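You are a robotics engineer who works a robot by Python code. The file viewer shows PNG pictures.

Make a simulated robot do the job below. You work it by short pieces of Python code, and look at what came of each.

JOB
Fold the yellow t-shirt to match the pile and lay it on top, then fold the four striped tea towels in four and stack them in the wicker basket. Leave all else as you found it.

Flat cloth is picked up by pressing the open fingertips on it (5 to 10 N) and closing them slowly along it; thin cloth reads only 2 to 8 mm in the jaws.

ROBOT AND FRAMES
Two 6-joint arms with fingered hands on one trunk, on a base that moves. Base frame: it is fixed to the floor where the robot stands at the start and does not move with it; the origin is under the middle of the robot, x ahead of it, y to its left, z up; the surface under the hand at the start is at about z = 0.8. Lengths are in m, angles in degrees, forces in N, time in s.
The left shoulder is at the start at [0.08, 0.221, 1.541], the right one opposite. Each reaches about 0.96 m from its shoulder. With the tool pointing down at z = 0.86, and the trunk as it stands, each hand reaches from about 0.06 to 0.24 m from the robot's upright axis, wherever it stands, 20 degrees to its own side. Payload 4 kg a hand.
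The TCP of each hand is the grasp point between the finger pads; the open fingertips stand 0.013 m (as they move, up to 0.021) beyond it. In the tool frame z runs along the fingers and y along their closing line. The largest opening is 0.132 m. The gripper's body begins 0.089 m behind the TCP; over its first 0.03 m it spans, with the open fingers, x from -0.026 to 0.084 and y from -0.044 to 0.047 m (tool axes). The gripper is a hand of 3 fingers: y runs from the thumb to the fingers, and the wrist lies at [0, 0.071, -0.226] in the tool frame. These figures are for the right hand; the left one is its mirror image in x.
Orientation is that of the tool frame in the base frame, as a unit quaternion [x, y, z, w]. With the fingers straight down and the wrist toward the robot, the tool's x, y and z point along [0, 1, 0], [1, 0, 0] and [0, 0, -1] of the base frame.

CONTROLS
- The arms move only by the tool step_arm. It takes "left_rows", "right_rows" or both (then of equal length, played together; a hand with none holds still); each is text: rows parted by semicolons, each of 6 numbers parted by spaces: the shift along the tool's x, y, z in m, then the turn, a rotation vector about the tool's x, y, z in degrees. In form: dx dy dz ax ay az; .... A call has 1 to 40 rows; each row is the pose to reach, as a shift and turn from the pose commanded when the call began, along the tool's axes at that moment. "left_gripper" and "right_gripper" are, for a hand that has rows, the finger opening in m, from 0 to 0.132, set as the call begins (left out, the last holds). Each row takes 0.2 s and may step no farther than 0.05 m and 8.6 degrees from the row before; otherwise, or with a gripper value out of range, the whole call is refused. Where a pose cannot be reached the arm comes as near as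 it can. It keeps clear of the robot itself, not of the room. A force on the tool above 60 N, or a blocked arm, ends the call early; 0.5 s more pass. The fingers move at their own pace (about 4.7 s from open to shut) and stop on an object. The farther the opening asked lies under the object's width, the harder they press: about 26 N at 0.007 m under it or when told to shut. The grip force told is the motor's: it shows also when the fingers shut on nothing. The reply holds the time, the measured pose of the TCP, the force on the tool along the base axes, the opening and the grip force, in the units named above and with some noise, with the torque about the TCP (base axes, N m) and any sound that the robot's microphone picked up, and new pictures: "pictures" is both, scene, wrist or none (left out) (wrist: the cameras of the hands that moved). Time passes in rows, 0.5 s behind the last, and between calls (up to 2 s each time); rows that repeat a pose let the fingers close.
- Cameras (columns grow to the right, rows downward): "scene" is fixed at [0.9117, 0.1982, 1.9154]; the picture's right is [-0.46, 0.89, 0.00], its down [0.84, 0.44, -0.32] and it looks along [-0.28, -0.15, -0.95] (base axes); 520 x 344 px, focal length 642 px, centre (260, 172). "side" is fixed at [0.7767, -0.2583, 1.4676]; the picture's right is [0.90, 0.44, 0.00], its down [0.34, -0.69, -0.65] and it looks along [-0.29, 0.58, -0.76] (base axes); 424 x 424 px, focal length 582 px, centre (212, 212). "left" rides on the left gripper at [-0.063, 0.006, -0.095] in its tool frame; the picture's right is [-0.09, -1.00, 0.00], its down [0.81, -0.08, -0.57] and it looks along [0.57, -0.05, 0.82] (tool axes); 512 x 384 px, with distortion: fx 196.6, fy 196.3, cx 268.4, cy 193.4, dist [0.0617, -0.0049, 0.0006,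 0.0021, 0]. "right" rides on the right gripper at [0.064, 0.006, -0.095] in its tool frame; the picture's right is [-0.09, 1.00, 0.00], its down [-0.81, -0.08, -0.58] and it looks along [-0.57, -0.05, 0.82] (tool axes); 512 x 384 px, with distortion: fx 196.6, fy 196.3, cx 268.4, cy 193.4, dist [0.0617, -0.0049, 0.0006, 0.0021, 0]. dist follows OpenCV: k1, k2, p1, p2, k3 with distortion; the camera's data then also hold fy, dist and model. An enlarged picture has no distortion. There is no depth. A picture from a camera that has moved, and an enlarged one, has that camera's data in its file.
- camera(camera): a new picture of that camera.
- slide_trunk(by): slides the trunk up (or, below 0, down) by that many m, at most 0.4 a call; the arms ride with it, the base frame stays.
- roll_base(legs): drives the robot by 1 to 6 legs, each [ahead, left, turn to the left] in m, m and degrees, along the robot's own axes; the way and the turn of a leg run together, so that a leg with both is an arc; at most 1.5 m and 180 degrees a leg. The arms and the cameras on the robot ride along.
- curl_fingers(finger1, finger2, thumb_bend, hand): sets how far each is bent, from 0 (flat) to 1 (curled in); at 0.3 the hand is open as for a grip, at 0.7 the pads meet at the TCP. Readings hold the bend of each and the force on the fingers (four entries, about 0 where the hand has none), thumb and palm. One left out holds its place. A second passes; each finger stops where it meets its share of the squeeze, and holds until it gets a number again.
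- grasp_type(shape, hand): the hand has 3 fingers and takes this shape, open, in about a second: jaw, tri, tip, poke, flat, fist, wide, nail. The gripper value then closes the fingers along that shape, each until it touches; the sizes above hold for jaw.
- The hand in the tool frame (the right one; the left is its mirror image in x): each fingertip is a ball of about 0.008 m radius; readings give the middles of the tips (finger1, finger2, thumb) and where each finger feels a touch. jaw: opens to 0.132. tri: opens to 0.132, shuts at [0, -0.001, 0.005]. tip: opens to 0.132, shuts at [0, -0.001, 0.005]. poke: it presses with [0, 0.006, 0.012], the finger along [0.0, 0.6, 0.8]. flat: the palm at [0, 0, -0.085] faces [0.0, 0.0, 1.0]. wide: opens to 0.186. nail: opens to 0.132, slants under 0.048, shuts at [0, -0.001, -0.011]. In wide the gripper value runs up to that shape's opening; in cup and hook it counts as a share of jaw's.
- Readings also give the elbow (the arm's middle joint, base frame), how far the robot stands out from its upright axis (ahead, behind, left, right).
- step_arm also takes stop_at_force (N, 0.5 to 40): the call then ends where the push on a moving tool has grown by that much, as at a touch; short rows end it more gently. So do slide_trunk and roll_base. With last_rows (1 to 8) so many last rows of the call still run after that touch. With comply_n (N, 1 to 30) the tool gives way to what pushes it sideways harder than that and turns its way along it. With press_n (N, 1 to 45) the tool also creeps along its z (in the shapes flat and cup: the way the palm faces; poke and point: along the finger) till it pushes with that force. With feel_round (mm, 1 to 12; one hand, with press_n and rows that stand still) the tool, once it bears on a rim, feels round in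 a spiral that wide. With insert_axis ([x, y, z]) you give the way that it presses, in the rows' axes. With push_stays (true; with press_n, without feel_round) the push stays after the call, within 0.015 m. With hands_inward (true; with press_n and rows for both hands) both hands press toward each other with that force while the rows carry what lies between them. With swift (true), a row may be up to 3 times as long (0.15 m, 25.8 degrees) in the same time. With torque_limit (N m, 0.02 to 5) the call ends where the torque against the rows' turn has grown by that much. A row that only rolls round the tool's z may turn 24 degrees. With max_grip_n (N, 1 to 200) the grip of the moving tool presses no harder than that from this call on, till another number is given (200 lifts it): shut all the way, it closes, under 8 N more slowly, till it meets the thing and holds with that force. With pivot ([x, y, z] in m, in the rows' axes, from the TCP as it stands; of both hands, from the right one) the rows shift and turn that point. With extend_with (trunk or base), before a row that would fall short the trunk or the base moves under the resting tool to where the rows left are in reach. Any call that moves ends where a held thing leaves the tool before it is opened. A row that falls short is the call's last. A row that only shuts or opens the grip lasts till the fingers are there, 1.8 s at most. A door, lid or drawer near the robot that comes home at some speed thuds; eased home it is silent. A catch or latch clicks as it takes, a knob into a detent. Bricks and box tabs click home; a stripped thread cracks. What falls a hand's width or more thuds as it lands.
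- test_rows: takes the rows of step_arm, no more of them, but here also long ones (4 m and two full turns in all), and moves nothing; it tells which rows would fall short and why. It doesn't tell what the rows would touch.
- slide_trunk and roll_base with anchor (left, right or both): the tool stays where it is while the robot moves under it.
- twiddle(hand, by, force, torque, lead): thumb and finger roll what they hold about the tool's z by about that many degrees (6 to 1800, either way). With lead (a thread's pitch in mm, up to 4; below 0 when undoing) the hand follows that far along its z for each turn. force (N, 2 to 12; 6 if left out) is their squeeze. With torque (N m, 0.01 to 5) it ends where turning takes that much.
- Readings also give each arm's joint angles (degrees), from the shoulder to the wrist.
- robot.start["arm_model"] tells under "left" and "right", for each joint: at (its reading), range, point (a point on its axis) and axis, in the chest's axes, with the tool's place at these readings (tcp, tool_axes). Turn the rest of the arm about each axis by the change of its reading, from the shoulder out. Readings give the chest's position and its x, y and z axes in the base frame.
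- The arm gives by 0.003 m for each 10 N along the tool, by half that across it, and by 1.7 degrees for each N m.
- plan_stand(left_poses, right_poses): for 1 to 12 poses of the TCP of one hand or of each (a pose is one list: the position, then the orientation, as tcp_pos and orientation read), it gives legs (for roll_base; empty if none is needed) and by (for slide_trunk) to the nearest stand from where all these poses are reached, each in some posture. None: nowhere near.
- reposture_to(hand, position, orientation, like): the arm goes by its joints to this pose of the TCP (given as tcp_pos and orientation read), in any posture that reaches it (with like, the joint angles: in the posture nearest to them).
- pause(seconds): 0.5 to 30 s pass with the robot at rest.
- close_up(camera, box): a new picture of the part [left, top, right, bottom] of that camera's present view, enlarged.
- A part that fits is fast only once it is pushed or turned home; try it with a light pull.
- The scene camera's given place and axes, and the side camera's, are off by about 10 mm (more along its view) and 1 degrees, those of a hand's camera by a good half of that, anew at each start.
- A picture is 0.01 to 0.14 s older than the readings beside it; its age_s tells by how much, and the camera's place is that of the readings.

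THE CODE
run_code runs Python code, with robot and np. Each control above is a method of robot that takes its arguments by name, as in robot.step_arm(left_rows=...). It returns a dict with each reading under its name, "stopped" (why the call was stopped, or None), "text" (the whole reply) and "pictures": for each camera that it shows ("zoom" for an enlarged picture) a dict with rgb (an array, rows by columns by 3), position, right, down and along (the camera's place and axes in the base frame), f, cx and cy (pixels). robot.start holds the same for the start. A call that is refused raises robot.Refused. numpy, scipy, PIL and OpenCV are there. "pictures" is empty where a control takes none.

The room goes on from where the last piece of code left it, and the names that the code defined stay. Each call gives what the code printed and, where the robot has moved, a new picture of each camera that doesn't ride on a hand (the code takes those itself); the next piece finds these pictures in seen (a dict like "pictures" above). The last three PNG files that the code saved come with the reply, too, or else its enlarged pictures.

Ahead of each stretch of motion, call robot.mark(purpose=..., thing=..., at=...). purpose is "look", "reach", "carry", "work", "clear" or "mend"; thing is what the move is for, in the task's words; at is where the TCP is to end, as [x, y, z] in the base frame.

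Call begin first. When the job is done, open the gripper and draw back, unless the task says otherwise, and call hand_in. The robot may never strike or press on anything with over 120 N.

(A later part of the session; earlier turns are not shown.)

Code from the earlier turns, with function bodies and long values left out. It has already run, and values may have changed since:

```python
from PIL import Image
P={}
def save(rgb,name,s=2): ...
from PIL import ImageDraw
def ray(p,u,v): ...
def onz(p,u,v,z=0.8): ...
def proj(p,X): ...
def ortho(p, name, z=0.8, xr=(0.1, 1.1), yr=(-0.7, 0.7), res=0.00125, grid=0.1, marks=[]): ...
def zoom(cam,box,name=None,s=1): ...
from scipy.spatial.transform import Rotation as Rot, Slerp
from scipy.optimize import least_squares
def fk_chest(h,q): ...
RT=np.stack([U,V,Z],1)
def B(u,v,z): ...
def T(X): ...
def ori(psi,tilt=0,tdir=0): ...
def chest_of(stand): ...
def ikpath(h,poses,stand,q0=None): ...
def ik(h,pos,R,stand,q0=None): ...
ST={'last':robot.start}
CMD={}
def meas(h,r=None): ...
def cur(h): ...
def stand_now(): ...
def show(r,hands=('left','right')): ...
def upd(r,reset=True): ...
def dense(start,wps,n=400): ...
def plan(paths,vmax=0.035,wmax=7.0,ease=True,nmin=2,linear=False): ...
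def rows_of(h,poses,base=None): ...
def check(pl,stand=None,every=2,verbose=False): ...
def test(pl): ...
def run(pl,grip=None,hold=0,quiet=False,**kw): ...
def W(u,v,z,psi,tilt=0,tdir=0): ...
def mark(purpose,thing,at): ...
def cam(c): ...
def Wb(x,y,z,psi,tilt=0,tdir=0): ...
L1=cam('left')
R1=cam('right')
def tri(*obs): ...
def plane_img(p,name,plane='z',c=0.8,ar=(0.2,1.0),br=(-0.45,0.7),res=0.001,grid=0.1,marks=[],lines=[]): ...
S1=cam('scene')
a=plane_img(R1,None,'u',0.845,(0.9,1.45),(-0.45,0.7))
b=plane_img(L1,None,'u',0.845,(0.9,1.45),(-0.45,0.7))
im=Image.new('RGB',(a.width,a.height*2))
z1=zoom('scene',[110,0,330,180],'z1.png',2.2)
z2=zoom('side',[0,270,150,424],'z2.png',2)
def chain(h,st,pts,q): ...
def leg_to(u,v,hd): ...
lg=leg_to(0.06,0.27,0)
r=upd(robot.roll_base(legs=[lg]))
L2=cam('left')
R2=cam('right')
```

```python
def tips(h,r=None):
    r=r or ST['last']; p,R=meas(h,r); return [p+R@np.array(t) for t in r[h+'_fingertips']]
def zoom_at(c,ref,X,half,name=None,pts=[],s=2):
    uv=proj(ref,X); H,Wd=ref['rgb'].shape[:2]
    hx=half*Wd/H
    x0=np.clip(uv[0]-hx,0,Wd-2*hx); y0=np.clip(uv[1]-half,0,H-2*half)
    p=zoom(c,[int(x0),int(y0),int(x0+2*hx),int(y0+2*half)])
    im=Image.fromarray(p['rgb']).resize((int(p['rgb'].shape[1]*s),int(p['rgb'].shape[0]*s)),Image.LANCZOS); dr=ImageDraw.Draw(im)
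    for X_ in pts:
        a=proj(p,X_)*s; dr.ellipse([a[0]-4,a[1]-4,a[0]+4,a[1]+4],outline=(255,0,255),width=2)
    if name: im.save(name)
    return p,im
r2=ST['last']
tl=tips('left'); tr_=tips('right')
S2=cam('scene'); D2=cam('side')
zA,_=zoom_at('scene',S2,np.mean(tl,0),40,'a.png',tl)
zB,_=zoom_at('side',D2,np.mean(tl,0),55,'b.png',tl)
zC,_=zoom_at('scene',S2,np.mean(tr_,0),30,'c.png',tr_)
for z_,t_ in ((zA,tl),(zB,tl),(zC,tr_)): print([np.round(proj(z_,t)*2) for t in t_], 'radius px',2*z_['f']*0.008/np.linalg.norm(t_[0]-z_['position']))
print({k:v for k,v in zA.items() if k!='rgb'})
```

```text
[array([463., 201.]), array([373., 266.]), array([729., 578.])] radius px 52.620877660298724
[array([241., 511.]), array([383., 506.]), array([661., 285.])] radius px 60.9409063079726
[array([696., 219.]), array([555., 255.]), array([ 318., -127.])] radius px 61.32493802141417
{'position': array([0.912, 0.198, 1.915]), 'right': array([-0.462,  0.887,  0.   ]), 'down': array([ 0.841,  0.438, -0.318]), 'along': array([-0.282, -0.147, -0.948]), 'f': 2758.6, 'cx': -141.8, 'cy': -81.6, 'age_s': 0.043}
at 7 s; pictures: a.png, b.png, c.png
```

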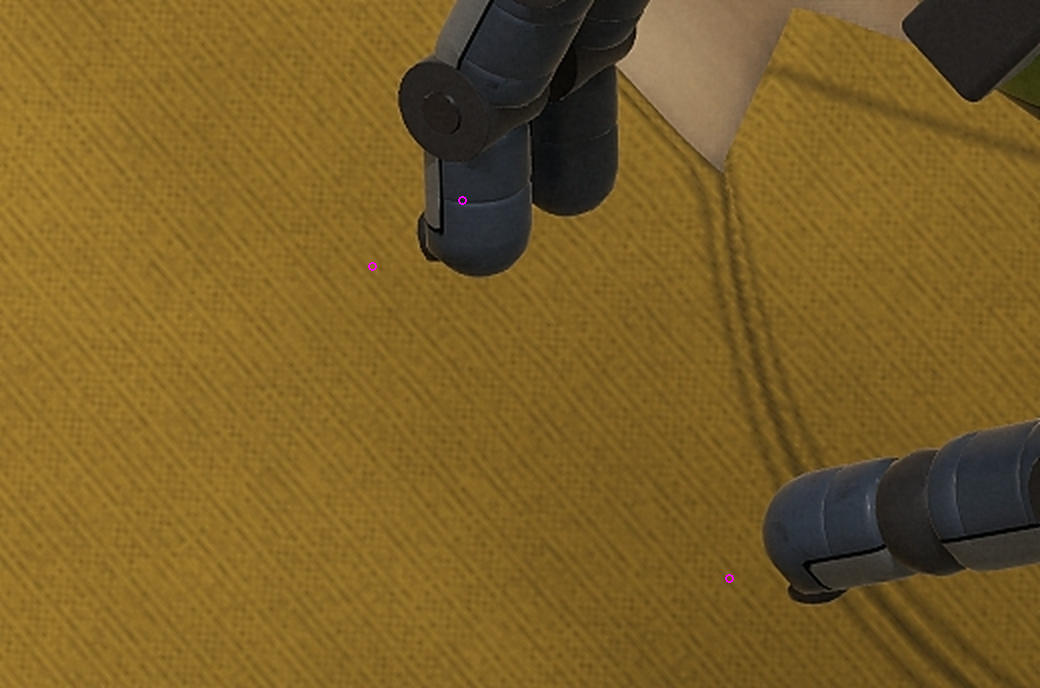

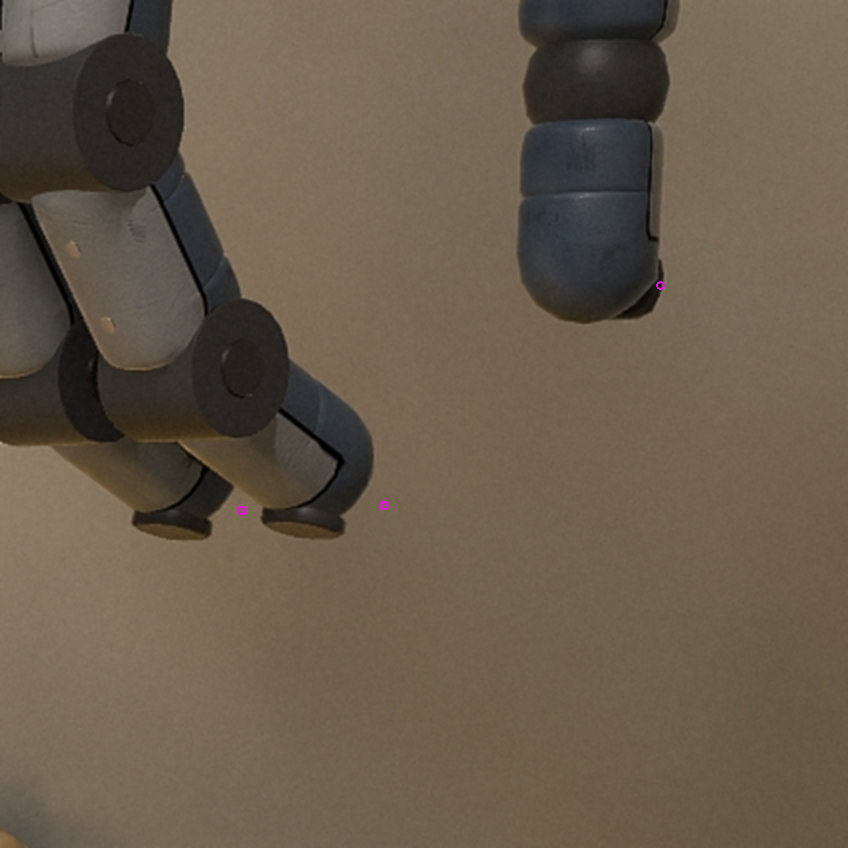

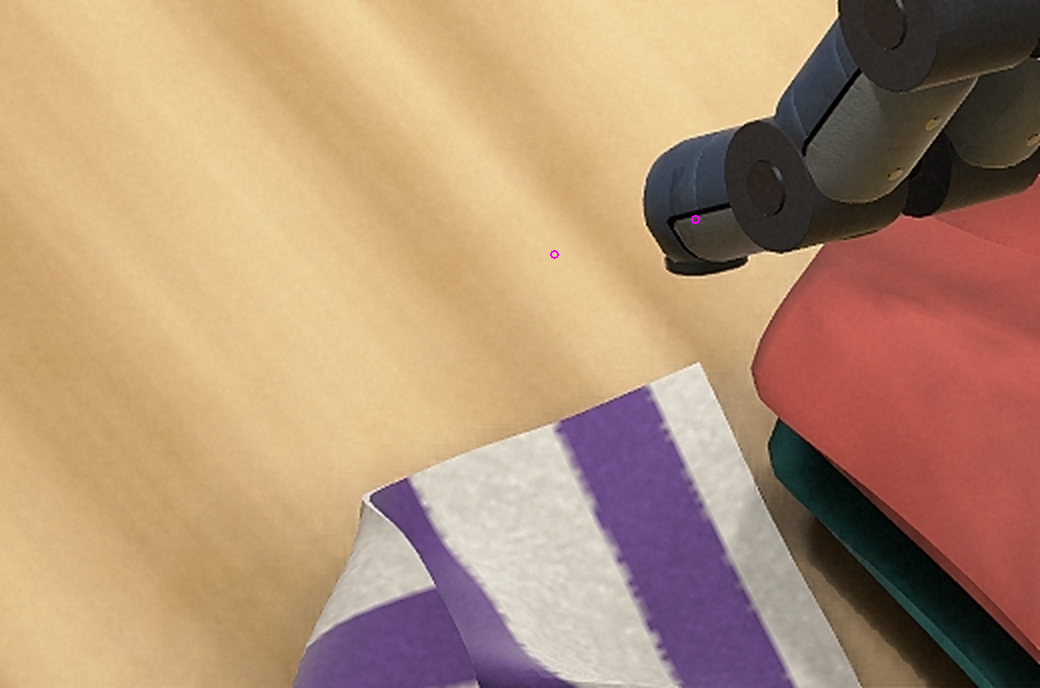

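```python
from scipy.ndimage import map_coordinates, gaussian_filter
# shirt outline guess (table frame)
SH=dict(hemN=(0.42,0.178),armN=(0.42,0.436),slN1=(0.381,0.424),slN2=(0.325,0.513),shN=(0.442,0.58),hemF=(0.752,0.178),armF=(0.752,0.436),slF1=(0.791,0.424),slF2=(0.847,0.513),shF=(0.73,0.58))
ED=[('hemN','armN'),('hemN','hemF'),('hemF','armF'),('slN1','slN2'),('slN2','shN'),('slF1','slF2'),('slF2','shF')]
def edge_pts(p,poly,ED,search=0.022,n=12):
    rgb=gaussian_filter(np.asarray(p['rgb']).astype(float),(0.6,0.6,0)); f=rgb[...,2]/(rgb[...,1]+1); lum=rgb.mean(-1); wood=(rgb[...,0]/(rgb[...,2]+1))
    cen=np.array([0.586,0.42]); out=[]
    for k,(a,b) in enumerate(ED):
        A_,B_=np.array(poly[a]),np.array(poly[b]); d=(B_-A_)/np.linalg.norm(B_-A_); nn=np.array([-d[1],d[0]])
        if nn@((A_+B_)/2-cen)<0: nn=-nn
        for t in np.linspace(0.22,0.78,n):
            s=np.linspace(-search,search,89); pts=(A_+(B_-A_)*t)[None]+s[:,None]*nn
            uv=proj(p,np.c_[pts,np.full(len(s),0.8)]@RT.T)
            if uv.min()<2 or uv[:,0].max()>rgb.shape[1]-3 or uv[:,1].max()>rgb.shape[0]-3: continue
            co=[uv[:,1]-.5,uv[:,0]-.5]
            g=map_coordinates(f,co,order=1); w=map_coordinates(wood,co,order=1)
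            lo,hi=np.median(g[:10]),np.median(g[-10:])
            if not(lo<0.42 and hi-lo>0.15 and w.min()>1.55): continue
            m=g>(lo+hi)/2
            if np.abs(np.diff(m.astype(int))).sum()!=1: continue
            i=np.argmax(m); out.append((k,(uv[i]+uv[i-1])/2))
    return out
r0=robot.start
views=[('scene',S1,None),('side',D2,None),('left',P['left'],r0),('right',P['right'],r0),('left',L1,None),('right',R1,None),('left',L2,r2),('right',R2,r2)]
EP=[edge_pts(p,SH,ED) for _,p,_ in views]; print([len(e) for e in EP])
def corr(p,x):
    q=dict(p); M=np.stack([p['right'],p['down'],p['along']],1).astype(float)
    u_,_,vt=np.linalg.svd(M); M=u_@vt
    q['position']=np.array(p['position'])+M@x[:3]; M=M@Rot.from_rotvec(x[3:]).as_matrix()
    q['right'],q['down'],q['along']=M[:,0],M[:,1],M[:,2]; return q
PT=[('scene',zA,tl[0],(567/2,165/2),4),('scene',zA,tl[1],(478/2,223/2),3),('scene',zA,tl[2],(816/2,525/2),3),('side',zB,tl[1],(308/2,450/2),4),('side',zB,tl[2],(586/2,254/2),4),('scene',zC,tr_[1],(705/2,195/2),4)]
# finger tips in the hand cameras
def flip(u,v): return ((1024-u)/2,(768-v)/2)
print([np.round((np.array([512,384])-proj(L2,t))*2) for t in tl],[np.round((np.array([512,384])-proj(R2,t))*2) for t in tr_])
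PT+=[('left',L2,tl[0],flip(620,450),1.5),('left',L2,tl[1],flip(612,380),1.5),('left',L2,tl[2],flip(378,390),1.5),('right',R2,tr_[0],flip(351,449),1.5),('right',R2,tr_[1],flip(361,374),1.5),('right',R2,tr_[2],flip(600,387),1.5)]
CN=['scene','side','left','right']; keys=list(SH)
def unpack(x):
    C={c:x[6*i:6*i+6] for i,c in enumerate(CN)}; poly={k:x[24+2*i:26+2*i] for i,k in enumerate(keys)}; return C,poly,x[-1]
def res(x):
    C,poly,z0=unpack(x); o=[]
    for c in CN: s=1 if c in('scene','side') else 0.5; o+=list(C[c][:3]/(0.009*s))+list(C[c][3:]/(0.013*s))
    for k in keys: o+=list((poly[k]-np.array(SH[k]))/0.02)
    o.append((z0-0.801)/0.005)
    for (c,p,_),ep in zip(views,EP):
        q=corr(p,C[c])
        for k,uv in ep:
            X=T(onz(q,uv[0],uv[1],z0))[:2]; A_,B_=poly[ED[k][0]],poly[ED[k][1]]; d=(B_-A_)/np.linalg.norm(B_-A_)
            o.append((d[0]*(X-A_)[1]-d[1]*(X-A_)[0])/0.002)
    for c,p,X,uv,sg in PT: o+=list((proj(corr(p,C[c]),X)-np.array(uv))/sg)
    return np.array(o)
x0=np.r_[np.zeros(24),np.ravel([SH[k] for k in keys]),0.801]
s=least_squares(res,x0,loss='soft_l1',x_scale=0.01); CAL,poly,z0=unpack(s.x)
print('rms',np.sqrt(np.mean(s.fun**2)),'z0',z0); print(np.round(s.fun[-24:],1))
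for c in CN: print(c,np.round(CAL[c][:3]*1000,1),np.round(np.degrees(CAL[c][3:]),2))
print({k:np.round(v,3).tolist() for k,v in poly.items()})
def cam(c): return corr(robot.camera(camera=c)['pictures'][c],CAL[c])
plane_img(corr(S1,CAL['scene']),'a.png',z0 and 'z',z0,lines=[(poly[a],poly[b]) for a,b in ED])
plane_img(corr(L2,CAL['left']),'b.png','z',z0,lines=[(poly[a],poly[b]) for a,b in ED])
plane_img(corr(R2,CAL['right']),'c.png','z',z0,lines=[(poly[a],poly[b]) for a,b in ED])
```

```text
[54, 40, 17, 5, 35, 5, 38, 9]
[array([603., 445.]), array([595., 376.]), array([374., 386.])] [array([375., 445.]), array([380., 378.]), array([596., 386.])]
rms 0.47734963516670614 z0 0.8051457489130679
[-0.4 -1.3 -0.5 -0.6  2.2  0.9 -0.1  1.4  0.2 -1.  -0.4  0.7 -0.7 -1.2  0.2  0.2  0.5  0.4 -0.4 -0.6  0.3 -0.4 -0.1  0.7]
scene [-6.5 -0.8 -6. ] [-0.53 -0.66 -0.12]
side [5.  6.4 0.9] [ 0.06  0.48 -0.2 ]
left [ 3.1 -0.3  7.3] [-0.57 -0.17 -0.5 ]
right [-2.4 -0.5 12. ] [-0.01  0.11  0.03]
{'hemN': [0.434, 0.176], 'armN': [0.432, 0.436], 'slN1': [0.389, 0.428], 'slN2': [0.334, 0.516], 'shN': [0.442, 0.579], 'hemF': [0.765, 0.178], 'armF': [0.764, 0.436], 'slF1': [0.8, 0.419], 'slF2': [0.866, 0.521], 'shF': [0.736, 0.592]}
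at 7 s; pictures: a.png, b.png, c.png
```

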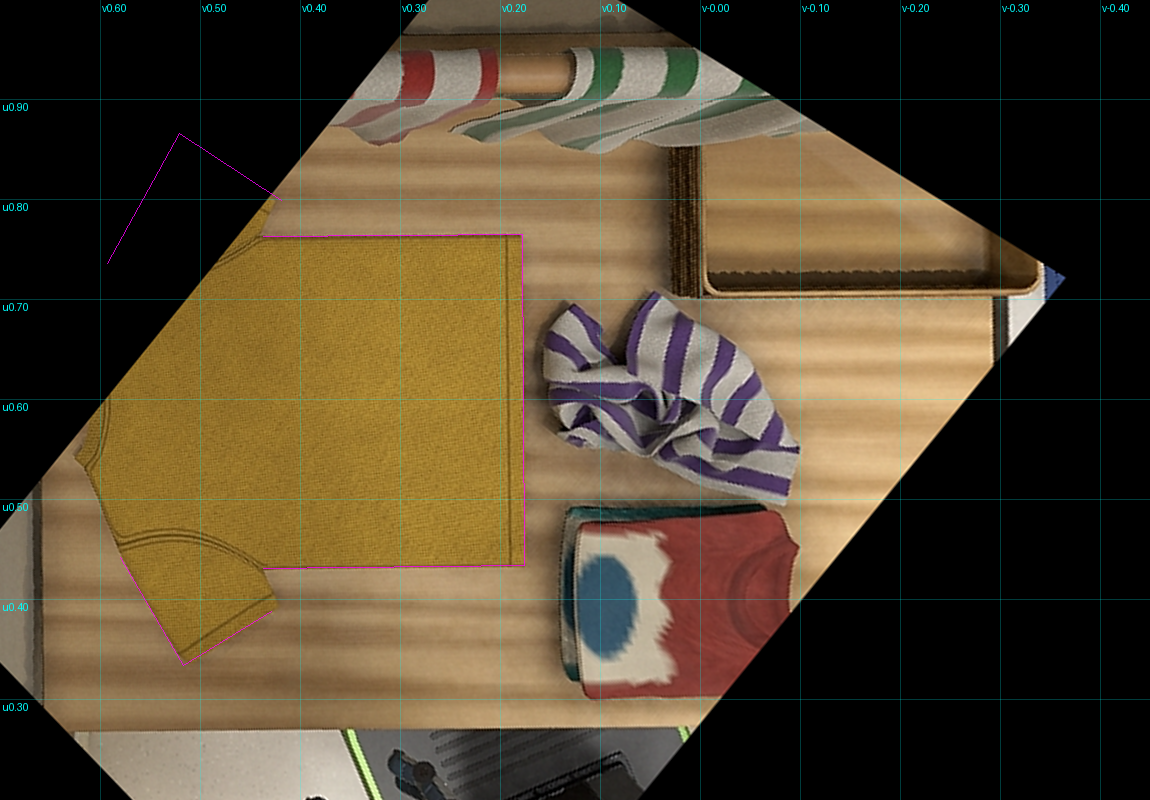

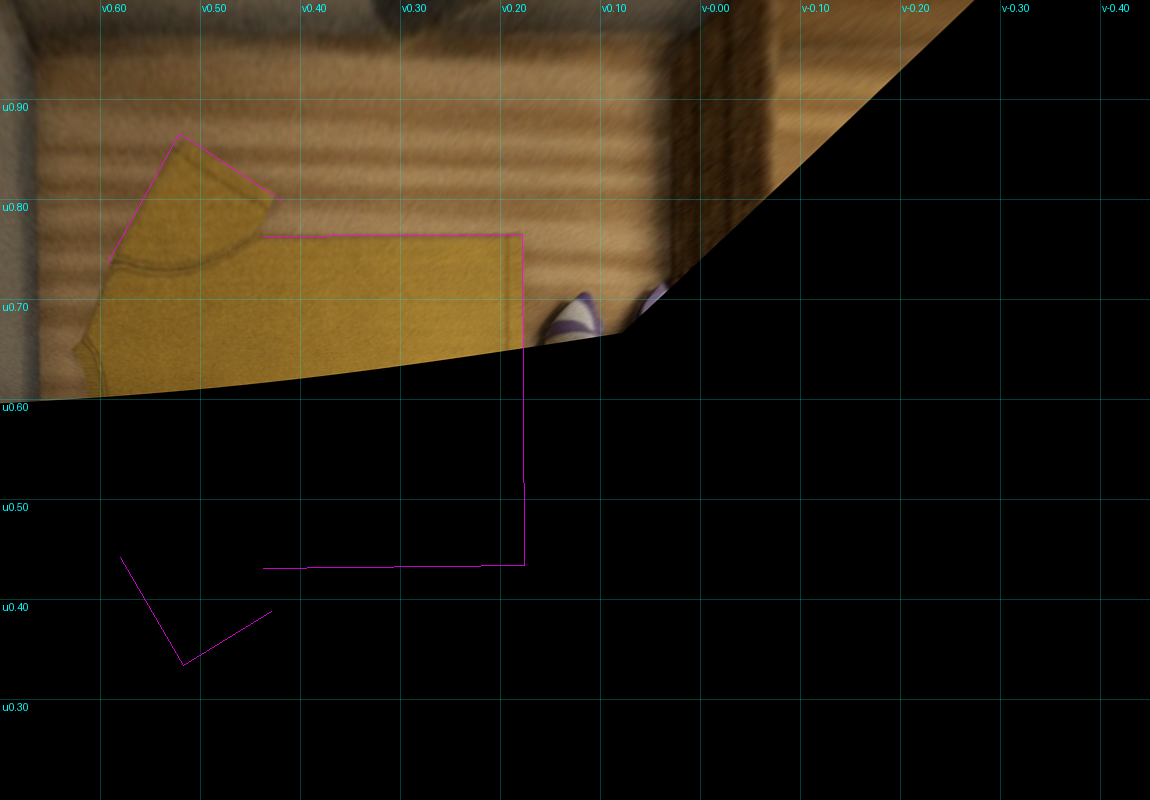

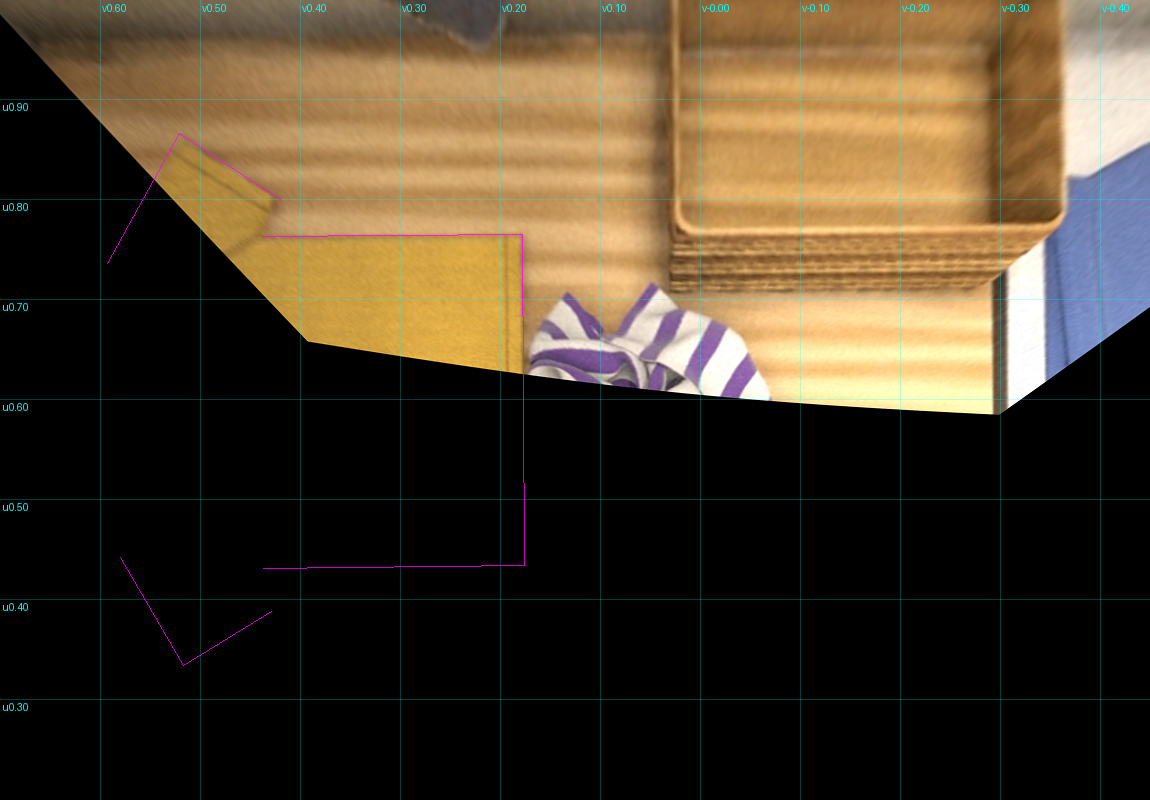

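```python
print(r2['left_fingertips'],r2['right_fingertips'],r2['left_bend'])
def zoom(c,box,name=None,s=1):
    p=corr(robot.close_up(camera=c,box=[int(b) for b in box])['pictures']['zoom'],CAL[c])
    if name: save(p['rgb'],name,s)
    return p
S1c=corr(S1,CAL['scene']); D2c=corr(D2,CAL['side']); L1c=corr(L1,CAL['left']);R1c=corr(R1,CAL['right']);L2c=corr(L2,CAL['left']);R2c=corr(R2,CAL['right'])
z1c=corr(z1,CAL['scene']); z2c=corr(z2,CAL['side'])
print('red far-left corner',tri((z1c,682/2.2,417/2.2),(z2c,302/2,535/2)))
print('teal far-left corner',tri((z1c,665/2.2,453/2.2),(z2c,357/2,605/2)))
for uv in [(682,417),(962,195),(400,135),(432,63),(782,0)]: print(T(onz(z1c,uv[0]/2.2,uv[1]/2.2,0.835)))
CMD.clear()
st=(0.06,0.269,-0.3,1.43)
pl=plan({'left':[W(0.47,0.48,1.06,-120,15),W(0.39,0.487,0.95,-152)],'right':[W(0.5,0.13,1.06,130,15),W(0.46,0.205,0.95,178)]})
check(pl); test(pl)
```

```text
[[-0.0121, 0.0337, 0.005], [0.0118, 0.0331, 0.0052], [0.0003, -0.0342, 0.0035]] [[0.0119, 0.032, 0.0053], [-0.0115, 0.0322, 0.0054], [-0.0005, -0.0338, 0.0033]] [0.55, 0.55, 0.55]
red far-left corner (array([0.483, 0.13 , 0.835]), [0.0002, 0.0002])
teal far-left corner (array([0.495, 0.132, 0.818]), [0.0001, 0.0001])
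[0.483 0.13  0.835]
[0.316 0.124 0.835]
[ 0.495 -0.061  0.835]
[ 0.461 -0.082  0.835]
[ 0.315 -0.006  0.835]
left rows 16 worst 0.00 qend [ -11  -30    0  123  -27  -63 -135] wrist u max 0.423 v 0.412..0.454 |q5|max 98 elbow 122..131 |q6|max 134
right rows 16 worst 0.00 qend [ -33  -13    0  111  -24  -65 -142] wrist u max 0.423 v 0.118..0.208 |q5|max 96 elbow 110..130 |q6|max 141
every row is in reach
left fingertips at the last pose, as now bent (base frame): [[0.518, 0.305, 0.944], [0.52, 0.281, 0.944], [0.586, 0.298, 0.945]]
right fingertips at the last pose, as now bent (base frame): [[0.472, 0.011, 0.945], [0.482, 0.033, 0.945], [0.536, -0.006, 0.946]]
at 7 s; pictures: scene, side
```

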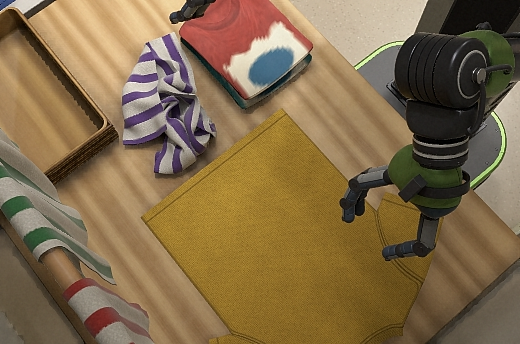

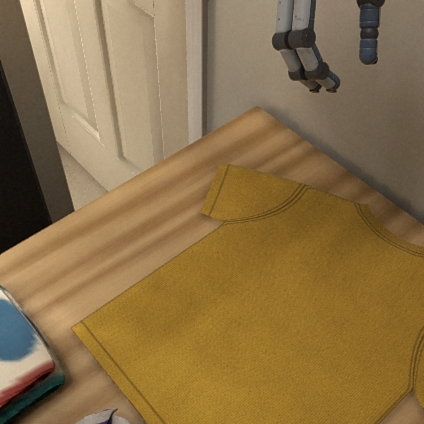

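```python
def Wp(u,v,z,psi,tilt=0,tdir=0):
    # pinch pose: leaned 2 deg so the shorter thumb touches too
    R=ori(psi,tilt,tdir)@Rot.from_euler('x',-2,degrees=True).as_matrix(); return (B(u,v,z),R)
p_,R_=Wp(0,0,0,180); print([(R_@np.array(t))[2] for t in ([0,0.026,0.005],[0,-0.026,0.0035])])
pl=plan({'left':[W(0.47,0.48,1.06,-125,15),Wp(0.379,0.509,0.955,-168)],'right':[W(0.5,0.13,1.06,130,15),Wp(0.465,0.20,0.955,180)]})
check(pl); test(pl)
mark('reach','yellow t-shirt, near sleeve and hem',B(0.465,0.20,0.815))
r=run(pl,grip={'left':0.036,'right':0.036})
r=upd(robot.slide_trunk(by=-0.115)); show(r)
Lc=cam('left');Rc=cam('right')
save(Lc['rgb'][::-1,::-1],'left.png',2);save(Rc['rgb'][::-1,::-1],'right.png',2)
plane_img(cam('side'),'a.png','z',0.805,marks=[T(t)[:2] for t in tips('left')+tips('right')])
```

```text
[np.float64(-0.004089567220830453), np.float64(-0.004405254808831861)]
left rows 16 worst 0.00 qend [   2  -32    0  125   -7  -56 -168] wrist u max 0.423 v 0.412..0.496 |q5|max 97 elbow 124..131 |q6|max 167
right rows 16 worst 0.00 qend [ -30  -12    0  111  -20  -66 -147] wrist u max 0.423 v 0.118..0.200 |q5|max 96 elbow 110..130 |q6|max 147
every row is in reach
left fingertips at the last pose, as now bent (base frame): [[0.52, 0.338, 0.95], [0.516, 0.315, 0.95], [0.584, 0.314, 0.949]]
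right fingertips at the last pose, as now bent (base frame): [[0.474, 0.004, 0.951], [0.484, 0.026, 0.951], [0.539, -0.011, 0.949]]
t=10.8 stopped=None stand=[ 0.06   0.27  -0.3    1.541]
 left uvz=[0.38  0.512 0.954] psi=-168 zax=[-0.04 -0.01 -1.  ] F=[ 0.2 -0.   0.8] w=0.0357 g=0.1 q=[   3  -32    0  125   -7  -56 -169] ff=[0.0, 0.1, 0.0, 0.0, 0.0, 0.0]
 right uvz=[0.466 0.203 0.955] psi=180 zax=[-0.03 -0.   -1.  ] F=[0.4 0.3 0.6] w=0.0356 g=0.1 q=[ -31  -11    0  110  -20  -67 -147] ff=[0.0, 0.0, 0.0, 0.0, 0.1, 0.1]
t=12.6 stopped=None stand=[ 0.06   0.27  -0.3    1.426]
 left uvz=[0.38  0.512 0.84 ] psi=-168 zax=[-0.04 -0.01 -1.  ] F=[-0.4 -0.7 -0.1] w=0.0357 g=0.1 q=[   3  -32    0  125   -7  -56 -169] ff=[0.1, 0.0, 0.1, 0.0, 0.0, 0.0]
 right uvz=[0.466 0.203 0.841] psi=180 zax=[-0.03 -0.   -1.  ] F=[ 0.5  0.  -0.3] w=0.0356 g=0.1 q=[ -31  -11    0  111  -20  -67 -147] ff=[0.1, 0.0, 0.0, 0.0, 0.1, 0.0]
at 13 s; pictures: scene, side, left.png, right.png, a.png
```

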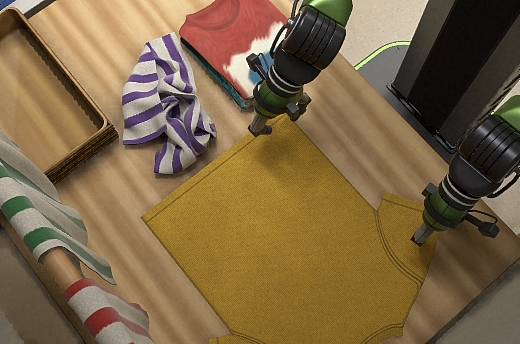

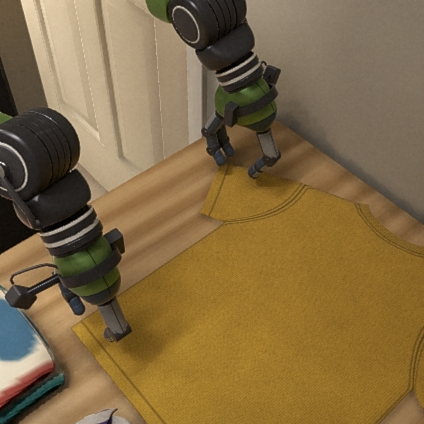

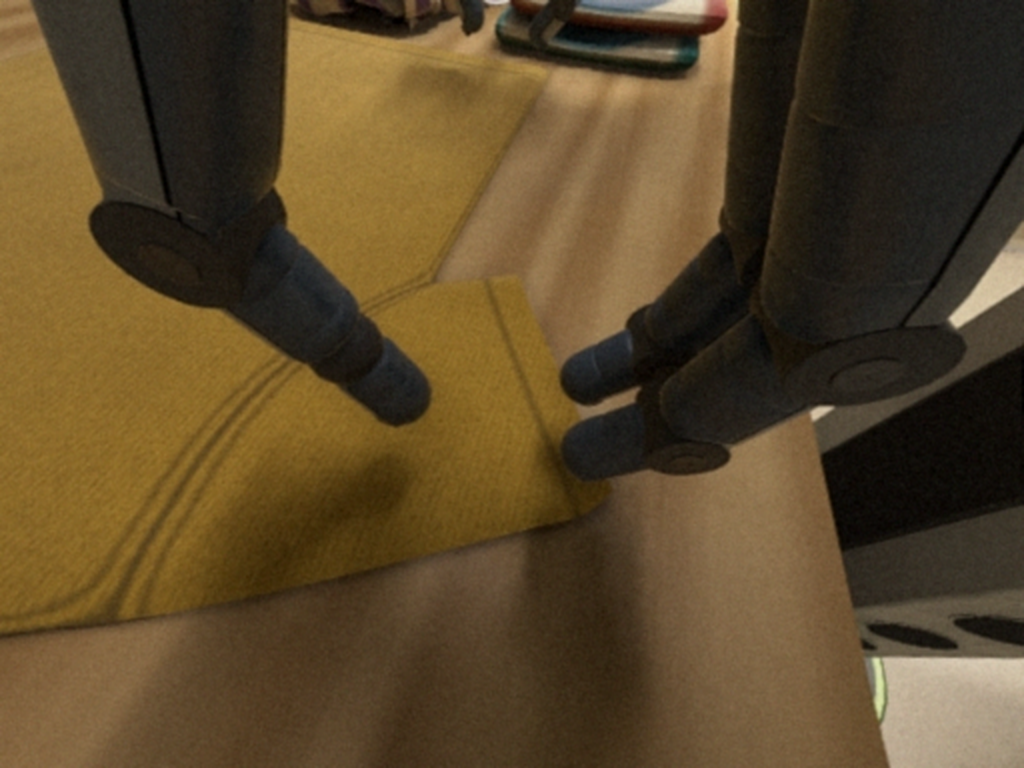

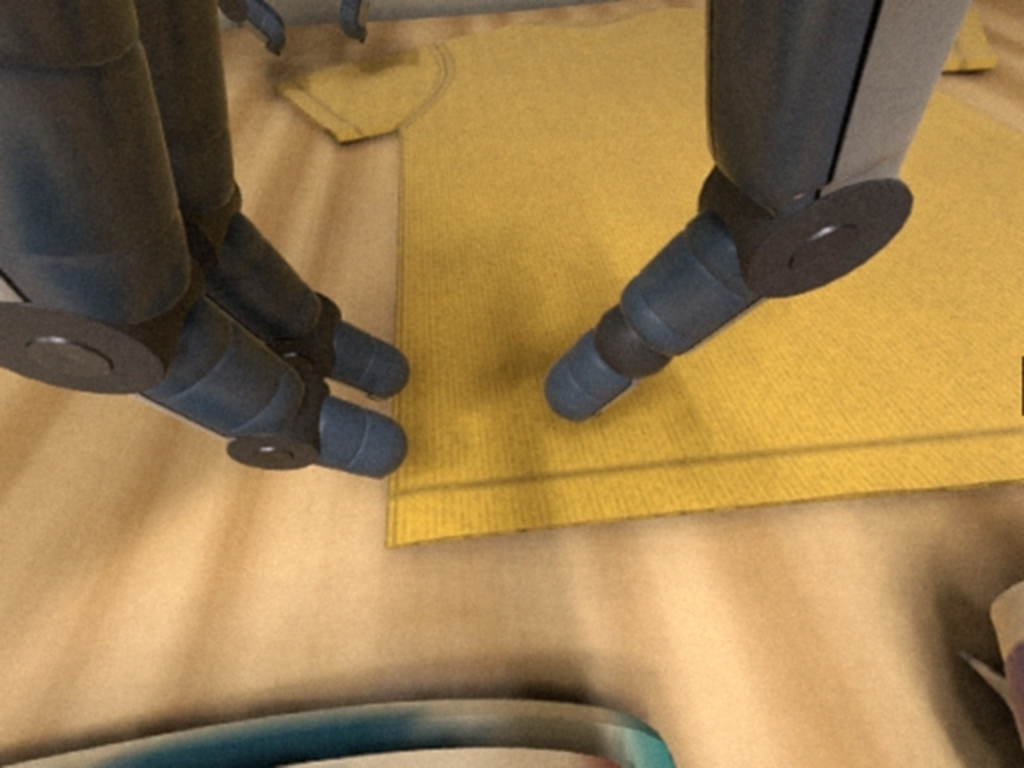

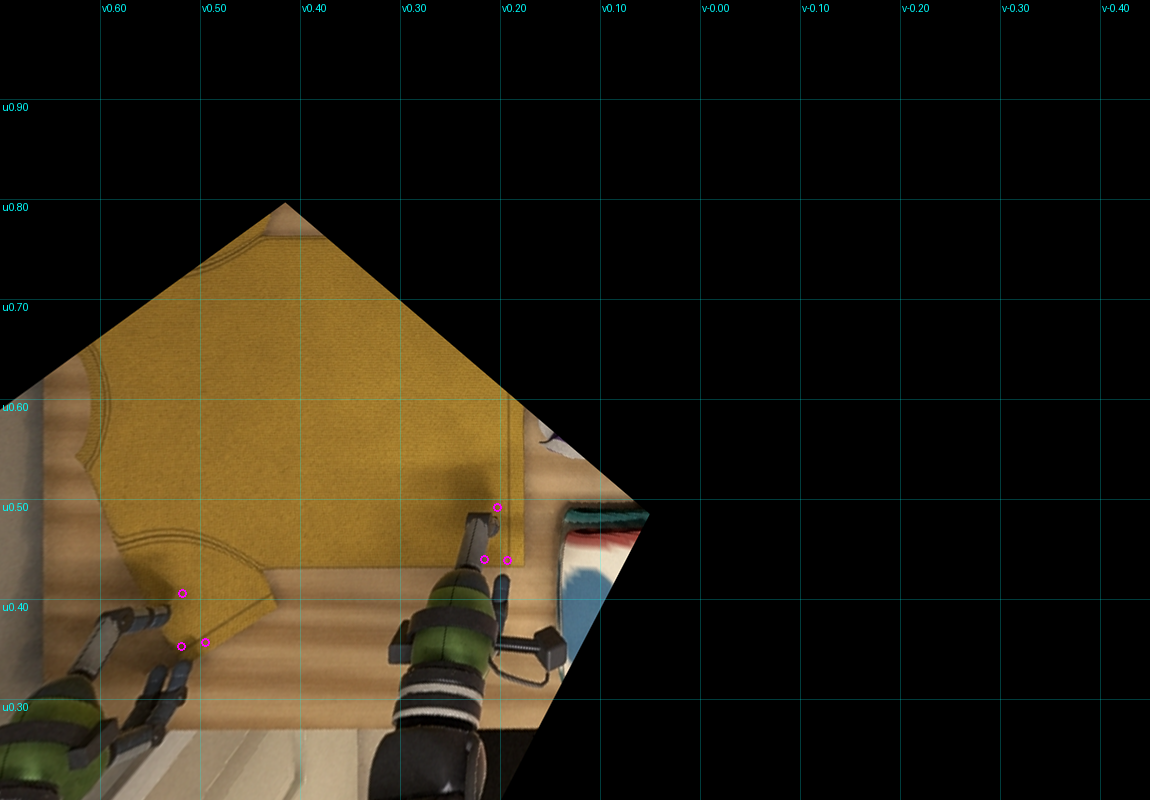

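```python
def still(hs,n): return {h:[cur(h)]*n for h in hs}
def views(names=('left','right'),flip=True,s=1.6):
    for c in names:
        p=cam(c); ST[c+'_pic']=p
        save(p['rgb'][::-1,::-1] if (flip and c in('left','right')) else p['rgb'],c+'.png',s)
pl=plan({'left':[Wp(0.379,0.508,0.825,-168)],'right':[Wp(0.465,0.20,0.825,180)]},nmin=2,ease=False)
r=run(pl,hold=7,press_n=7)
print(r['text'])
```

```text
t=14.9 stopped=None stand=[ 0.06   0.27  -0.3    1.426]
 left uvz=[0.379 0.508 0.816] psi=-168 zax=[-0.03 -0.01 -1.  ] F=[0.8 0.  7.7] w=0.0360 g=0.1 q=[   2  -32    0  121   -8  -51 -168] ff=[0.0, 0.0, 0.0, 0.1, 0.0, 0.0]
 right uvz=[0.465 0.2   0.816] psi=180 zax=[-0.02 -0.   -1.  ] F=[-0.3  0.3  6.4] w=0.0356 g=0.0 q=[ -30  -12    0  107  -21  -62 -145] ff=[0.0, 0.1, 0.0, 0.1, 0.0, 0.1]
time: 14.9
left_tcp_pos: [0.5481, 0.318, 0.8163]
left_orientation: [-0.633, 0.774, 0.011, -0.009]
left_ft_force: [0.7, -0.3, 7.7]
left_mean force: [0.72, -0.21, 5.49]
left_torque: [0.02, 0.0, 0.03]
left_width: 0.036
left_grip_force: 0.1
left_shape: jaw
left_bend: [0.6, 0.59, 0.59]
left_finger forces: [0.0, 0.0, 0.0, 0.1, 0.0, 0.0]
left_fingertips: [[-0.0126, 0.0243, 0.0049], [0.0122, 0.0254, 0.0049], [0.0003, -0.0269, 0.0037]]
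left_joint angles: [2.4, -31.8, 0.0, 120.9, -7.6, -51.3, -167.6]
left_elbow: [0.167, 0.454, 1.088]
right_tcp_pos: [0.506, 0.0004, 0.8164]
right_orientation: [-0.55, 0.835, 0.01, -0.007]
right_ft_force: [-0.2, 0.4, 6.4]
right_mean force: [0.25, -0.56, 5.63]
right_torque: [-0.05, -0.09, 0.02]
right_width: 0.0356
right_grip_force: 0.0
right_shape: jaw
right_bend: [0.59, 0.59, 0.59]
right_finger forces: [0.0, 0.1, 0.0, 0.1, 0.0, 0.1]
right_fingertips: [[0.0112, 0.0263, 0.0054], [-0.012, 0.0261, 0.0048], [0.0006, -0.026, 0.0041]]
right_joint angles: [-30.5, -12.0, 0.0, 107.0, -20.8, -62.2, -145.4]
right_elbow: [0.105, -0.016, 1.051]
left joints allow a turn about the tool's z of: [0.0, -100.0]
right joints allow a turn about the tool's z of: [90.0, -20.0]
trunk travel left (down, up): [-0.678, 0.162]
robot x, y, heading: [0.1612, 0.2243, -23.5]
stands out: [0.47, 0.29, 0.33, 0.32]
chest position: [0.1595, 0.2236, 1.426]
chest axes: [[0.9173, -0.3981, 0.0003], [0.3981, 0.9173, -0.0001], [-0.0002, 0.0002, 1.0]]
at 15 s; pictures: scene, side
```

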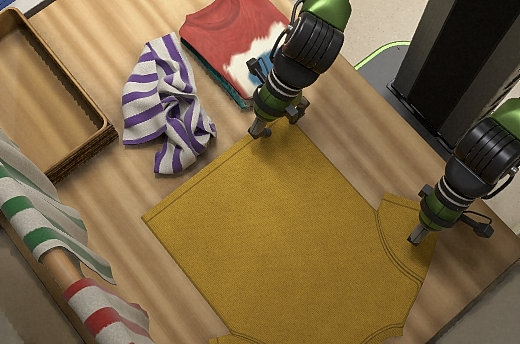

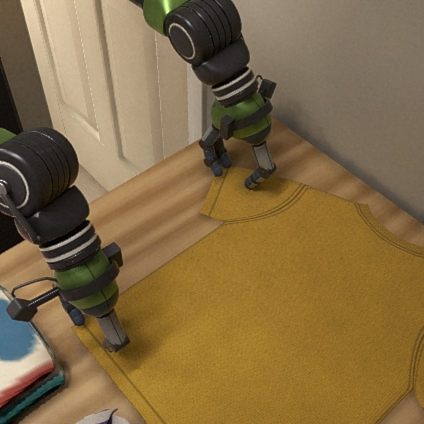

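```python
mark('work','yellow t-shirt, near side',B(0.465,0.20,0.816))
r=run(still(('left','right'),9),grip={'left':0.0,'right':0.0},press_n=7)
views()
z=zoom('side',[40,130,320,410],'z.png',2.2)
```

```text
t=19.8 stopped=None stand=[ 0.06   0.27  -0.3    1.426]
 left uvz=[0.378 0.508 0.816] psi=-168 zax=[-0.03 -0.01 -1.  ] F=[0.7 0.4 6.8] w=0.0000 g=25.5 q=[   2  -32    0  121   -8  -52 -168] ff=[0.0, 0.0, 0.0, 0.0, 0.0, 0.0]
 right uvz=[0.465 0.2   0.815] psi=180 zax=[-0.03 -0.   -1.  ] F=[ 0.6 -0.6  7.5] w=0.0000 g=26.4 q=[ -30  -12    0  107  -20  -62 -146] ff=[0.1, 0.0, 0.1, 0.0, 0.0, 0.1]
at 20 s; pictures: scene, side, left.png, right.png, z.png
```

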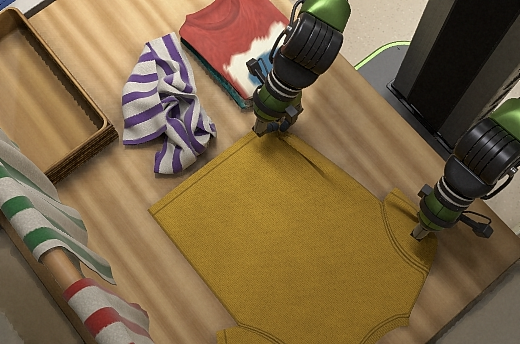

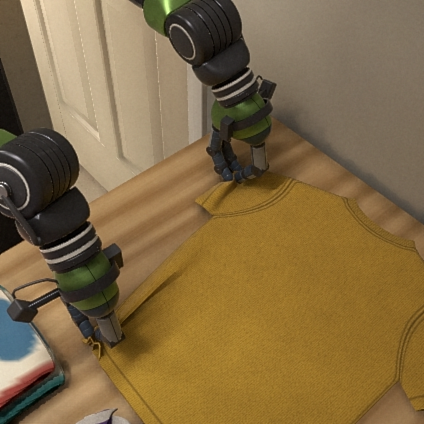

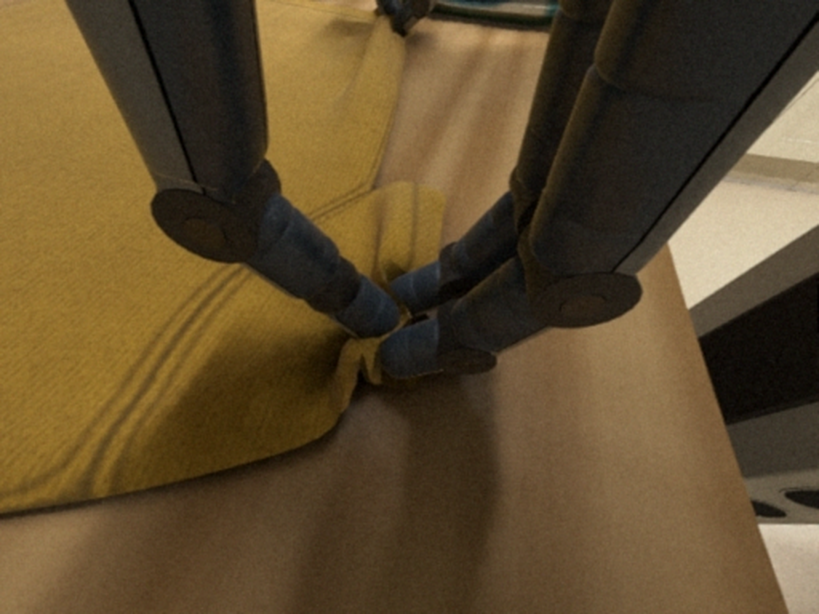

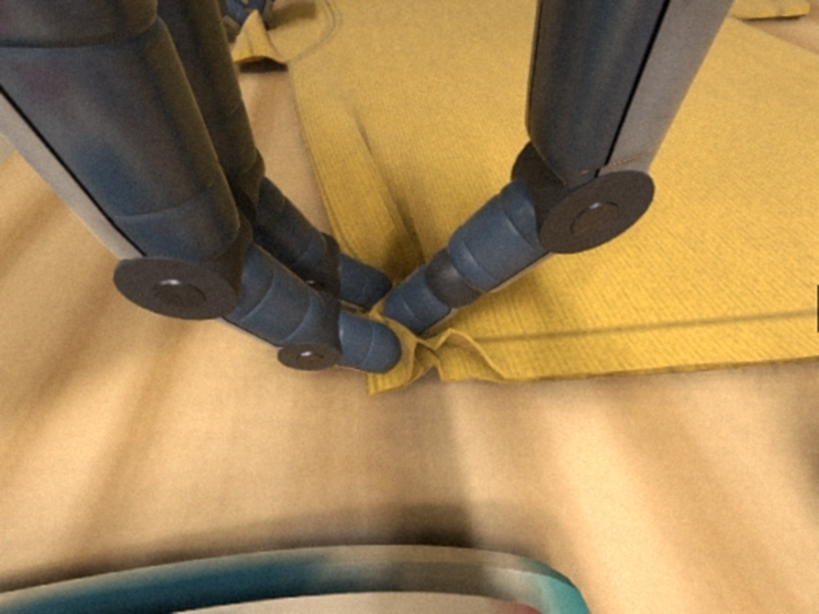

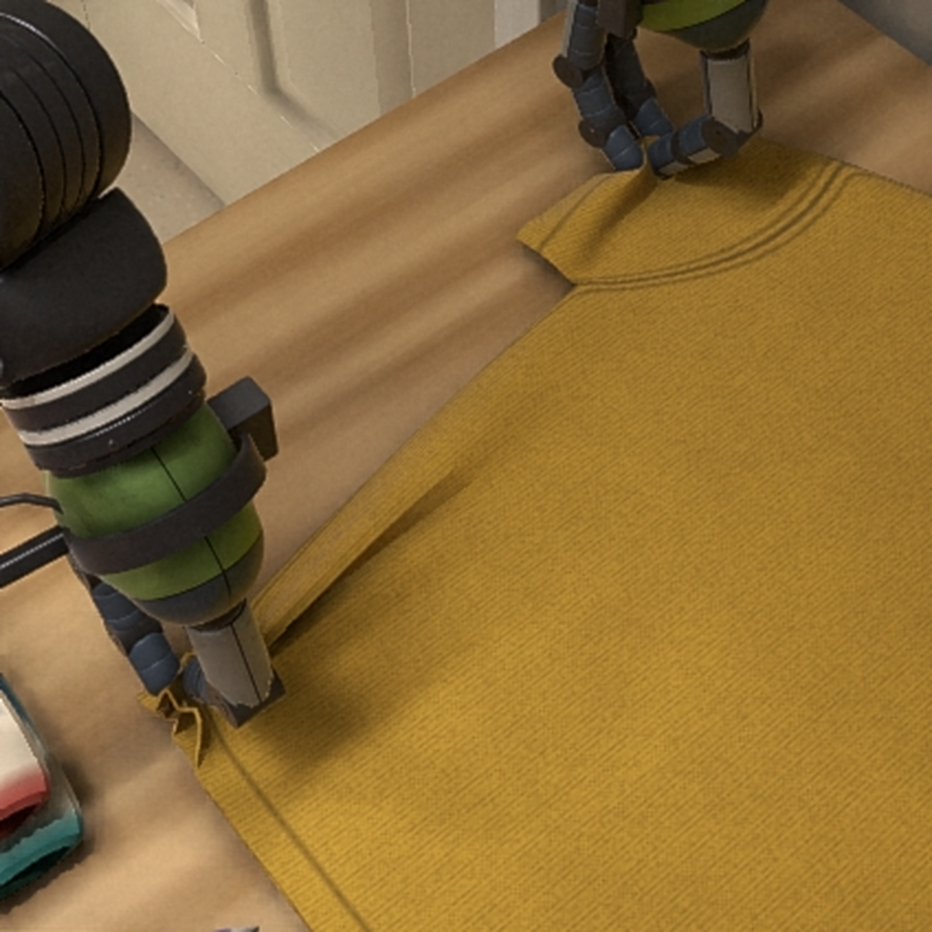

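```python
def top(name='a.png',z=0.804,ar=(0.25,0.95),br=(0.0,0.7),cams=('scene','side'),marks=[],lines=[],res=0.001,grid=0.05):
    ims=[]
    for c in cams:
        p=cam(c); ST[c+'_pic']=p
        ims.append(plane_img(p,None,'z',z,ar,br,res,grid,marks,lines))
    im=Image.new('RGB',(sum(i.width for i in ims),ims[0].height)); x=0
    for i in ims: im.paste(i,(x,0)); x+=i.width
    im.save(name); return im
top(lines=[(poly[a],poly[b]) for a,b in ED])
```

```text
at 20 s; pictures: a.png
```

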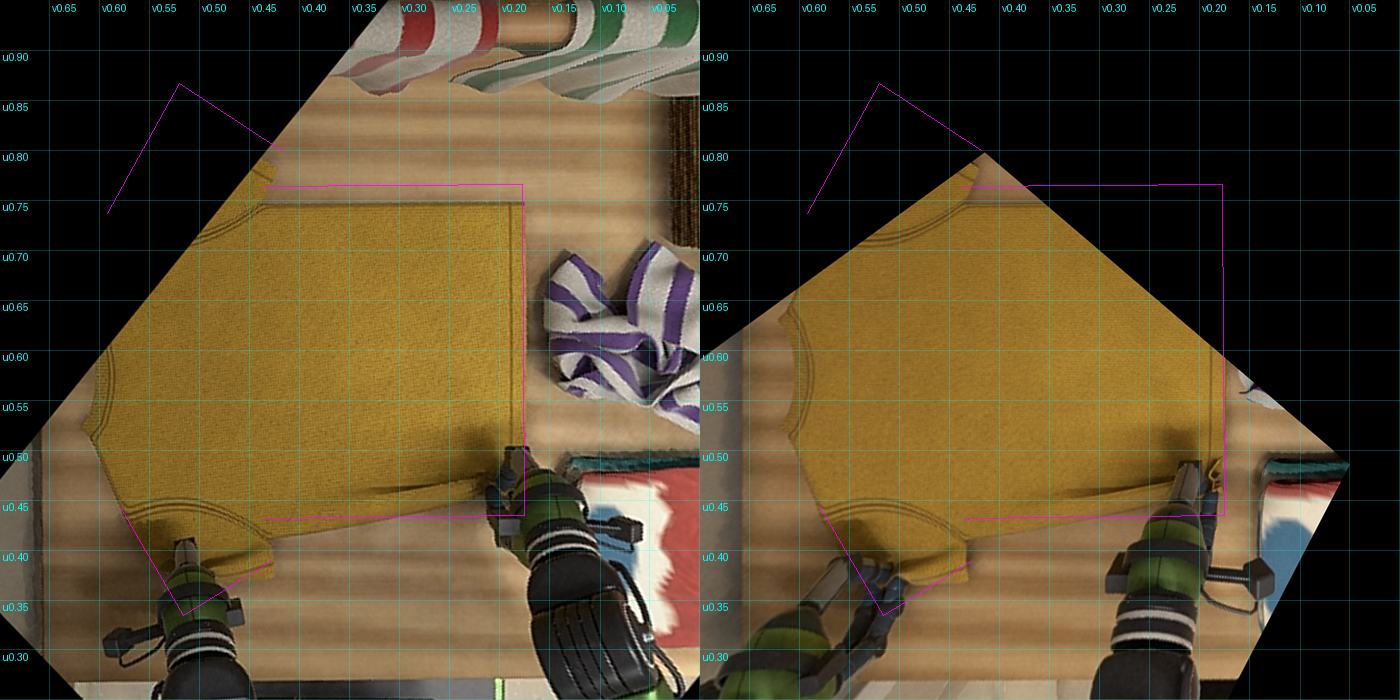

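```python
def arc(a,b,hgt,psi0,psi1=None,t0=0,t1=0,tdir=0,n=8):
    psi1=psi0 if psi1 is None else psi1; a=np.array(a,float); b=np.array(b,float); out=[]
    for k in range(1,n+1):
        th=np.pi*k/n; s=(1-np.cos(th))/2; s=0.7*s+0.3*k/n
        p=a+(b-a)*s; p[2]+=hgt*np.sin(th)
        out.append(Wp(*p,psi0+(psi1-psi0)*k/n,t0+(t1-t0)*k/n,tdir))
    return out
pl=plan({'left':arc((0.379,0.508,0.816),(0.605,0.508,0.832),0.085,-168,-170,0,-15),'right':arc((0.465,0.2,0.816),(0.525,0.198,0.832),0.022,180,180,0,-20)},vmax=0.02)
check(pl); test(pl)
mark('work','yellow t-shirt, near side fold',pl['left'][-1][0])
r=run(pl)
views(); z=zoom('side',[40,100,364,424],'z.png',2.2)
```

```text
left rows 18 worst 0.00 qend [   1   12    0   83   -6  -74 -171] wrist u max 0.604 v 0.495..0.497 |q5|max 83 elbow 83..126 |q6|max 171
right rows 18 worst 0.00 qend [ -21    8    0   90   -6  -81 -160] wrist u max 0.544 v 0.198..0.200 |q5|max 80 elbow 89..107 |q6|max 159
every row is in reach
left fingertips at the last pose, as now bent (base frame): [[0.755, 0.242, 0.826], [0.749, 0.218, 0.825], [0.763, 0.227, 0.824]]
right fingertips at the last pose, as now bent (base frame): [[0.552, -0.036, 0.826], [0.561, -0.013, 0.825], [0.567, -0.029, 0.822]]
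t=24.5 stopped=None stand=[ 0.06   0.27  -0.3    1.426]
 left uvz=[0.605 0.509 0.829] psi=-169 zax=[-0.29 -0.01 -0.96] F=[ 0.1 -1.2  1. ] w=0.0000 g=25.7 q=[   2   12    0   84   -6  -73 -171] ff=[0.0, 0.0, 0.0, 0.1, 0.0, 0.0]
 right uvz=[0.525 0.197 0.828] psi=-180 zax=[-0.38  0.   -0.93] F=[0.7 0.5 0.9] w=0.0000 g=25.7 q=[ -20    8    0   90   -6  -80 -160] ff=[0.0, 0.0, 0.0, 0.1, 0.1, 0.0]
at 24 s; pictures: scene, side, left.png, right.png, z.png
```

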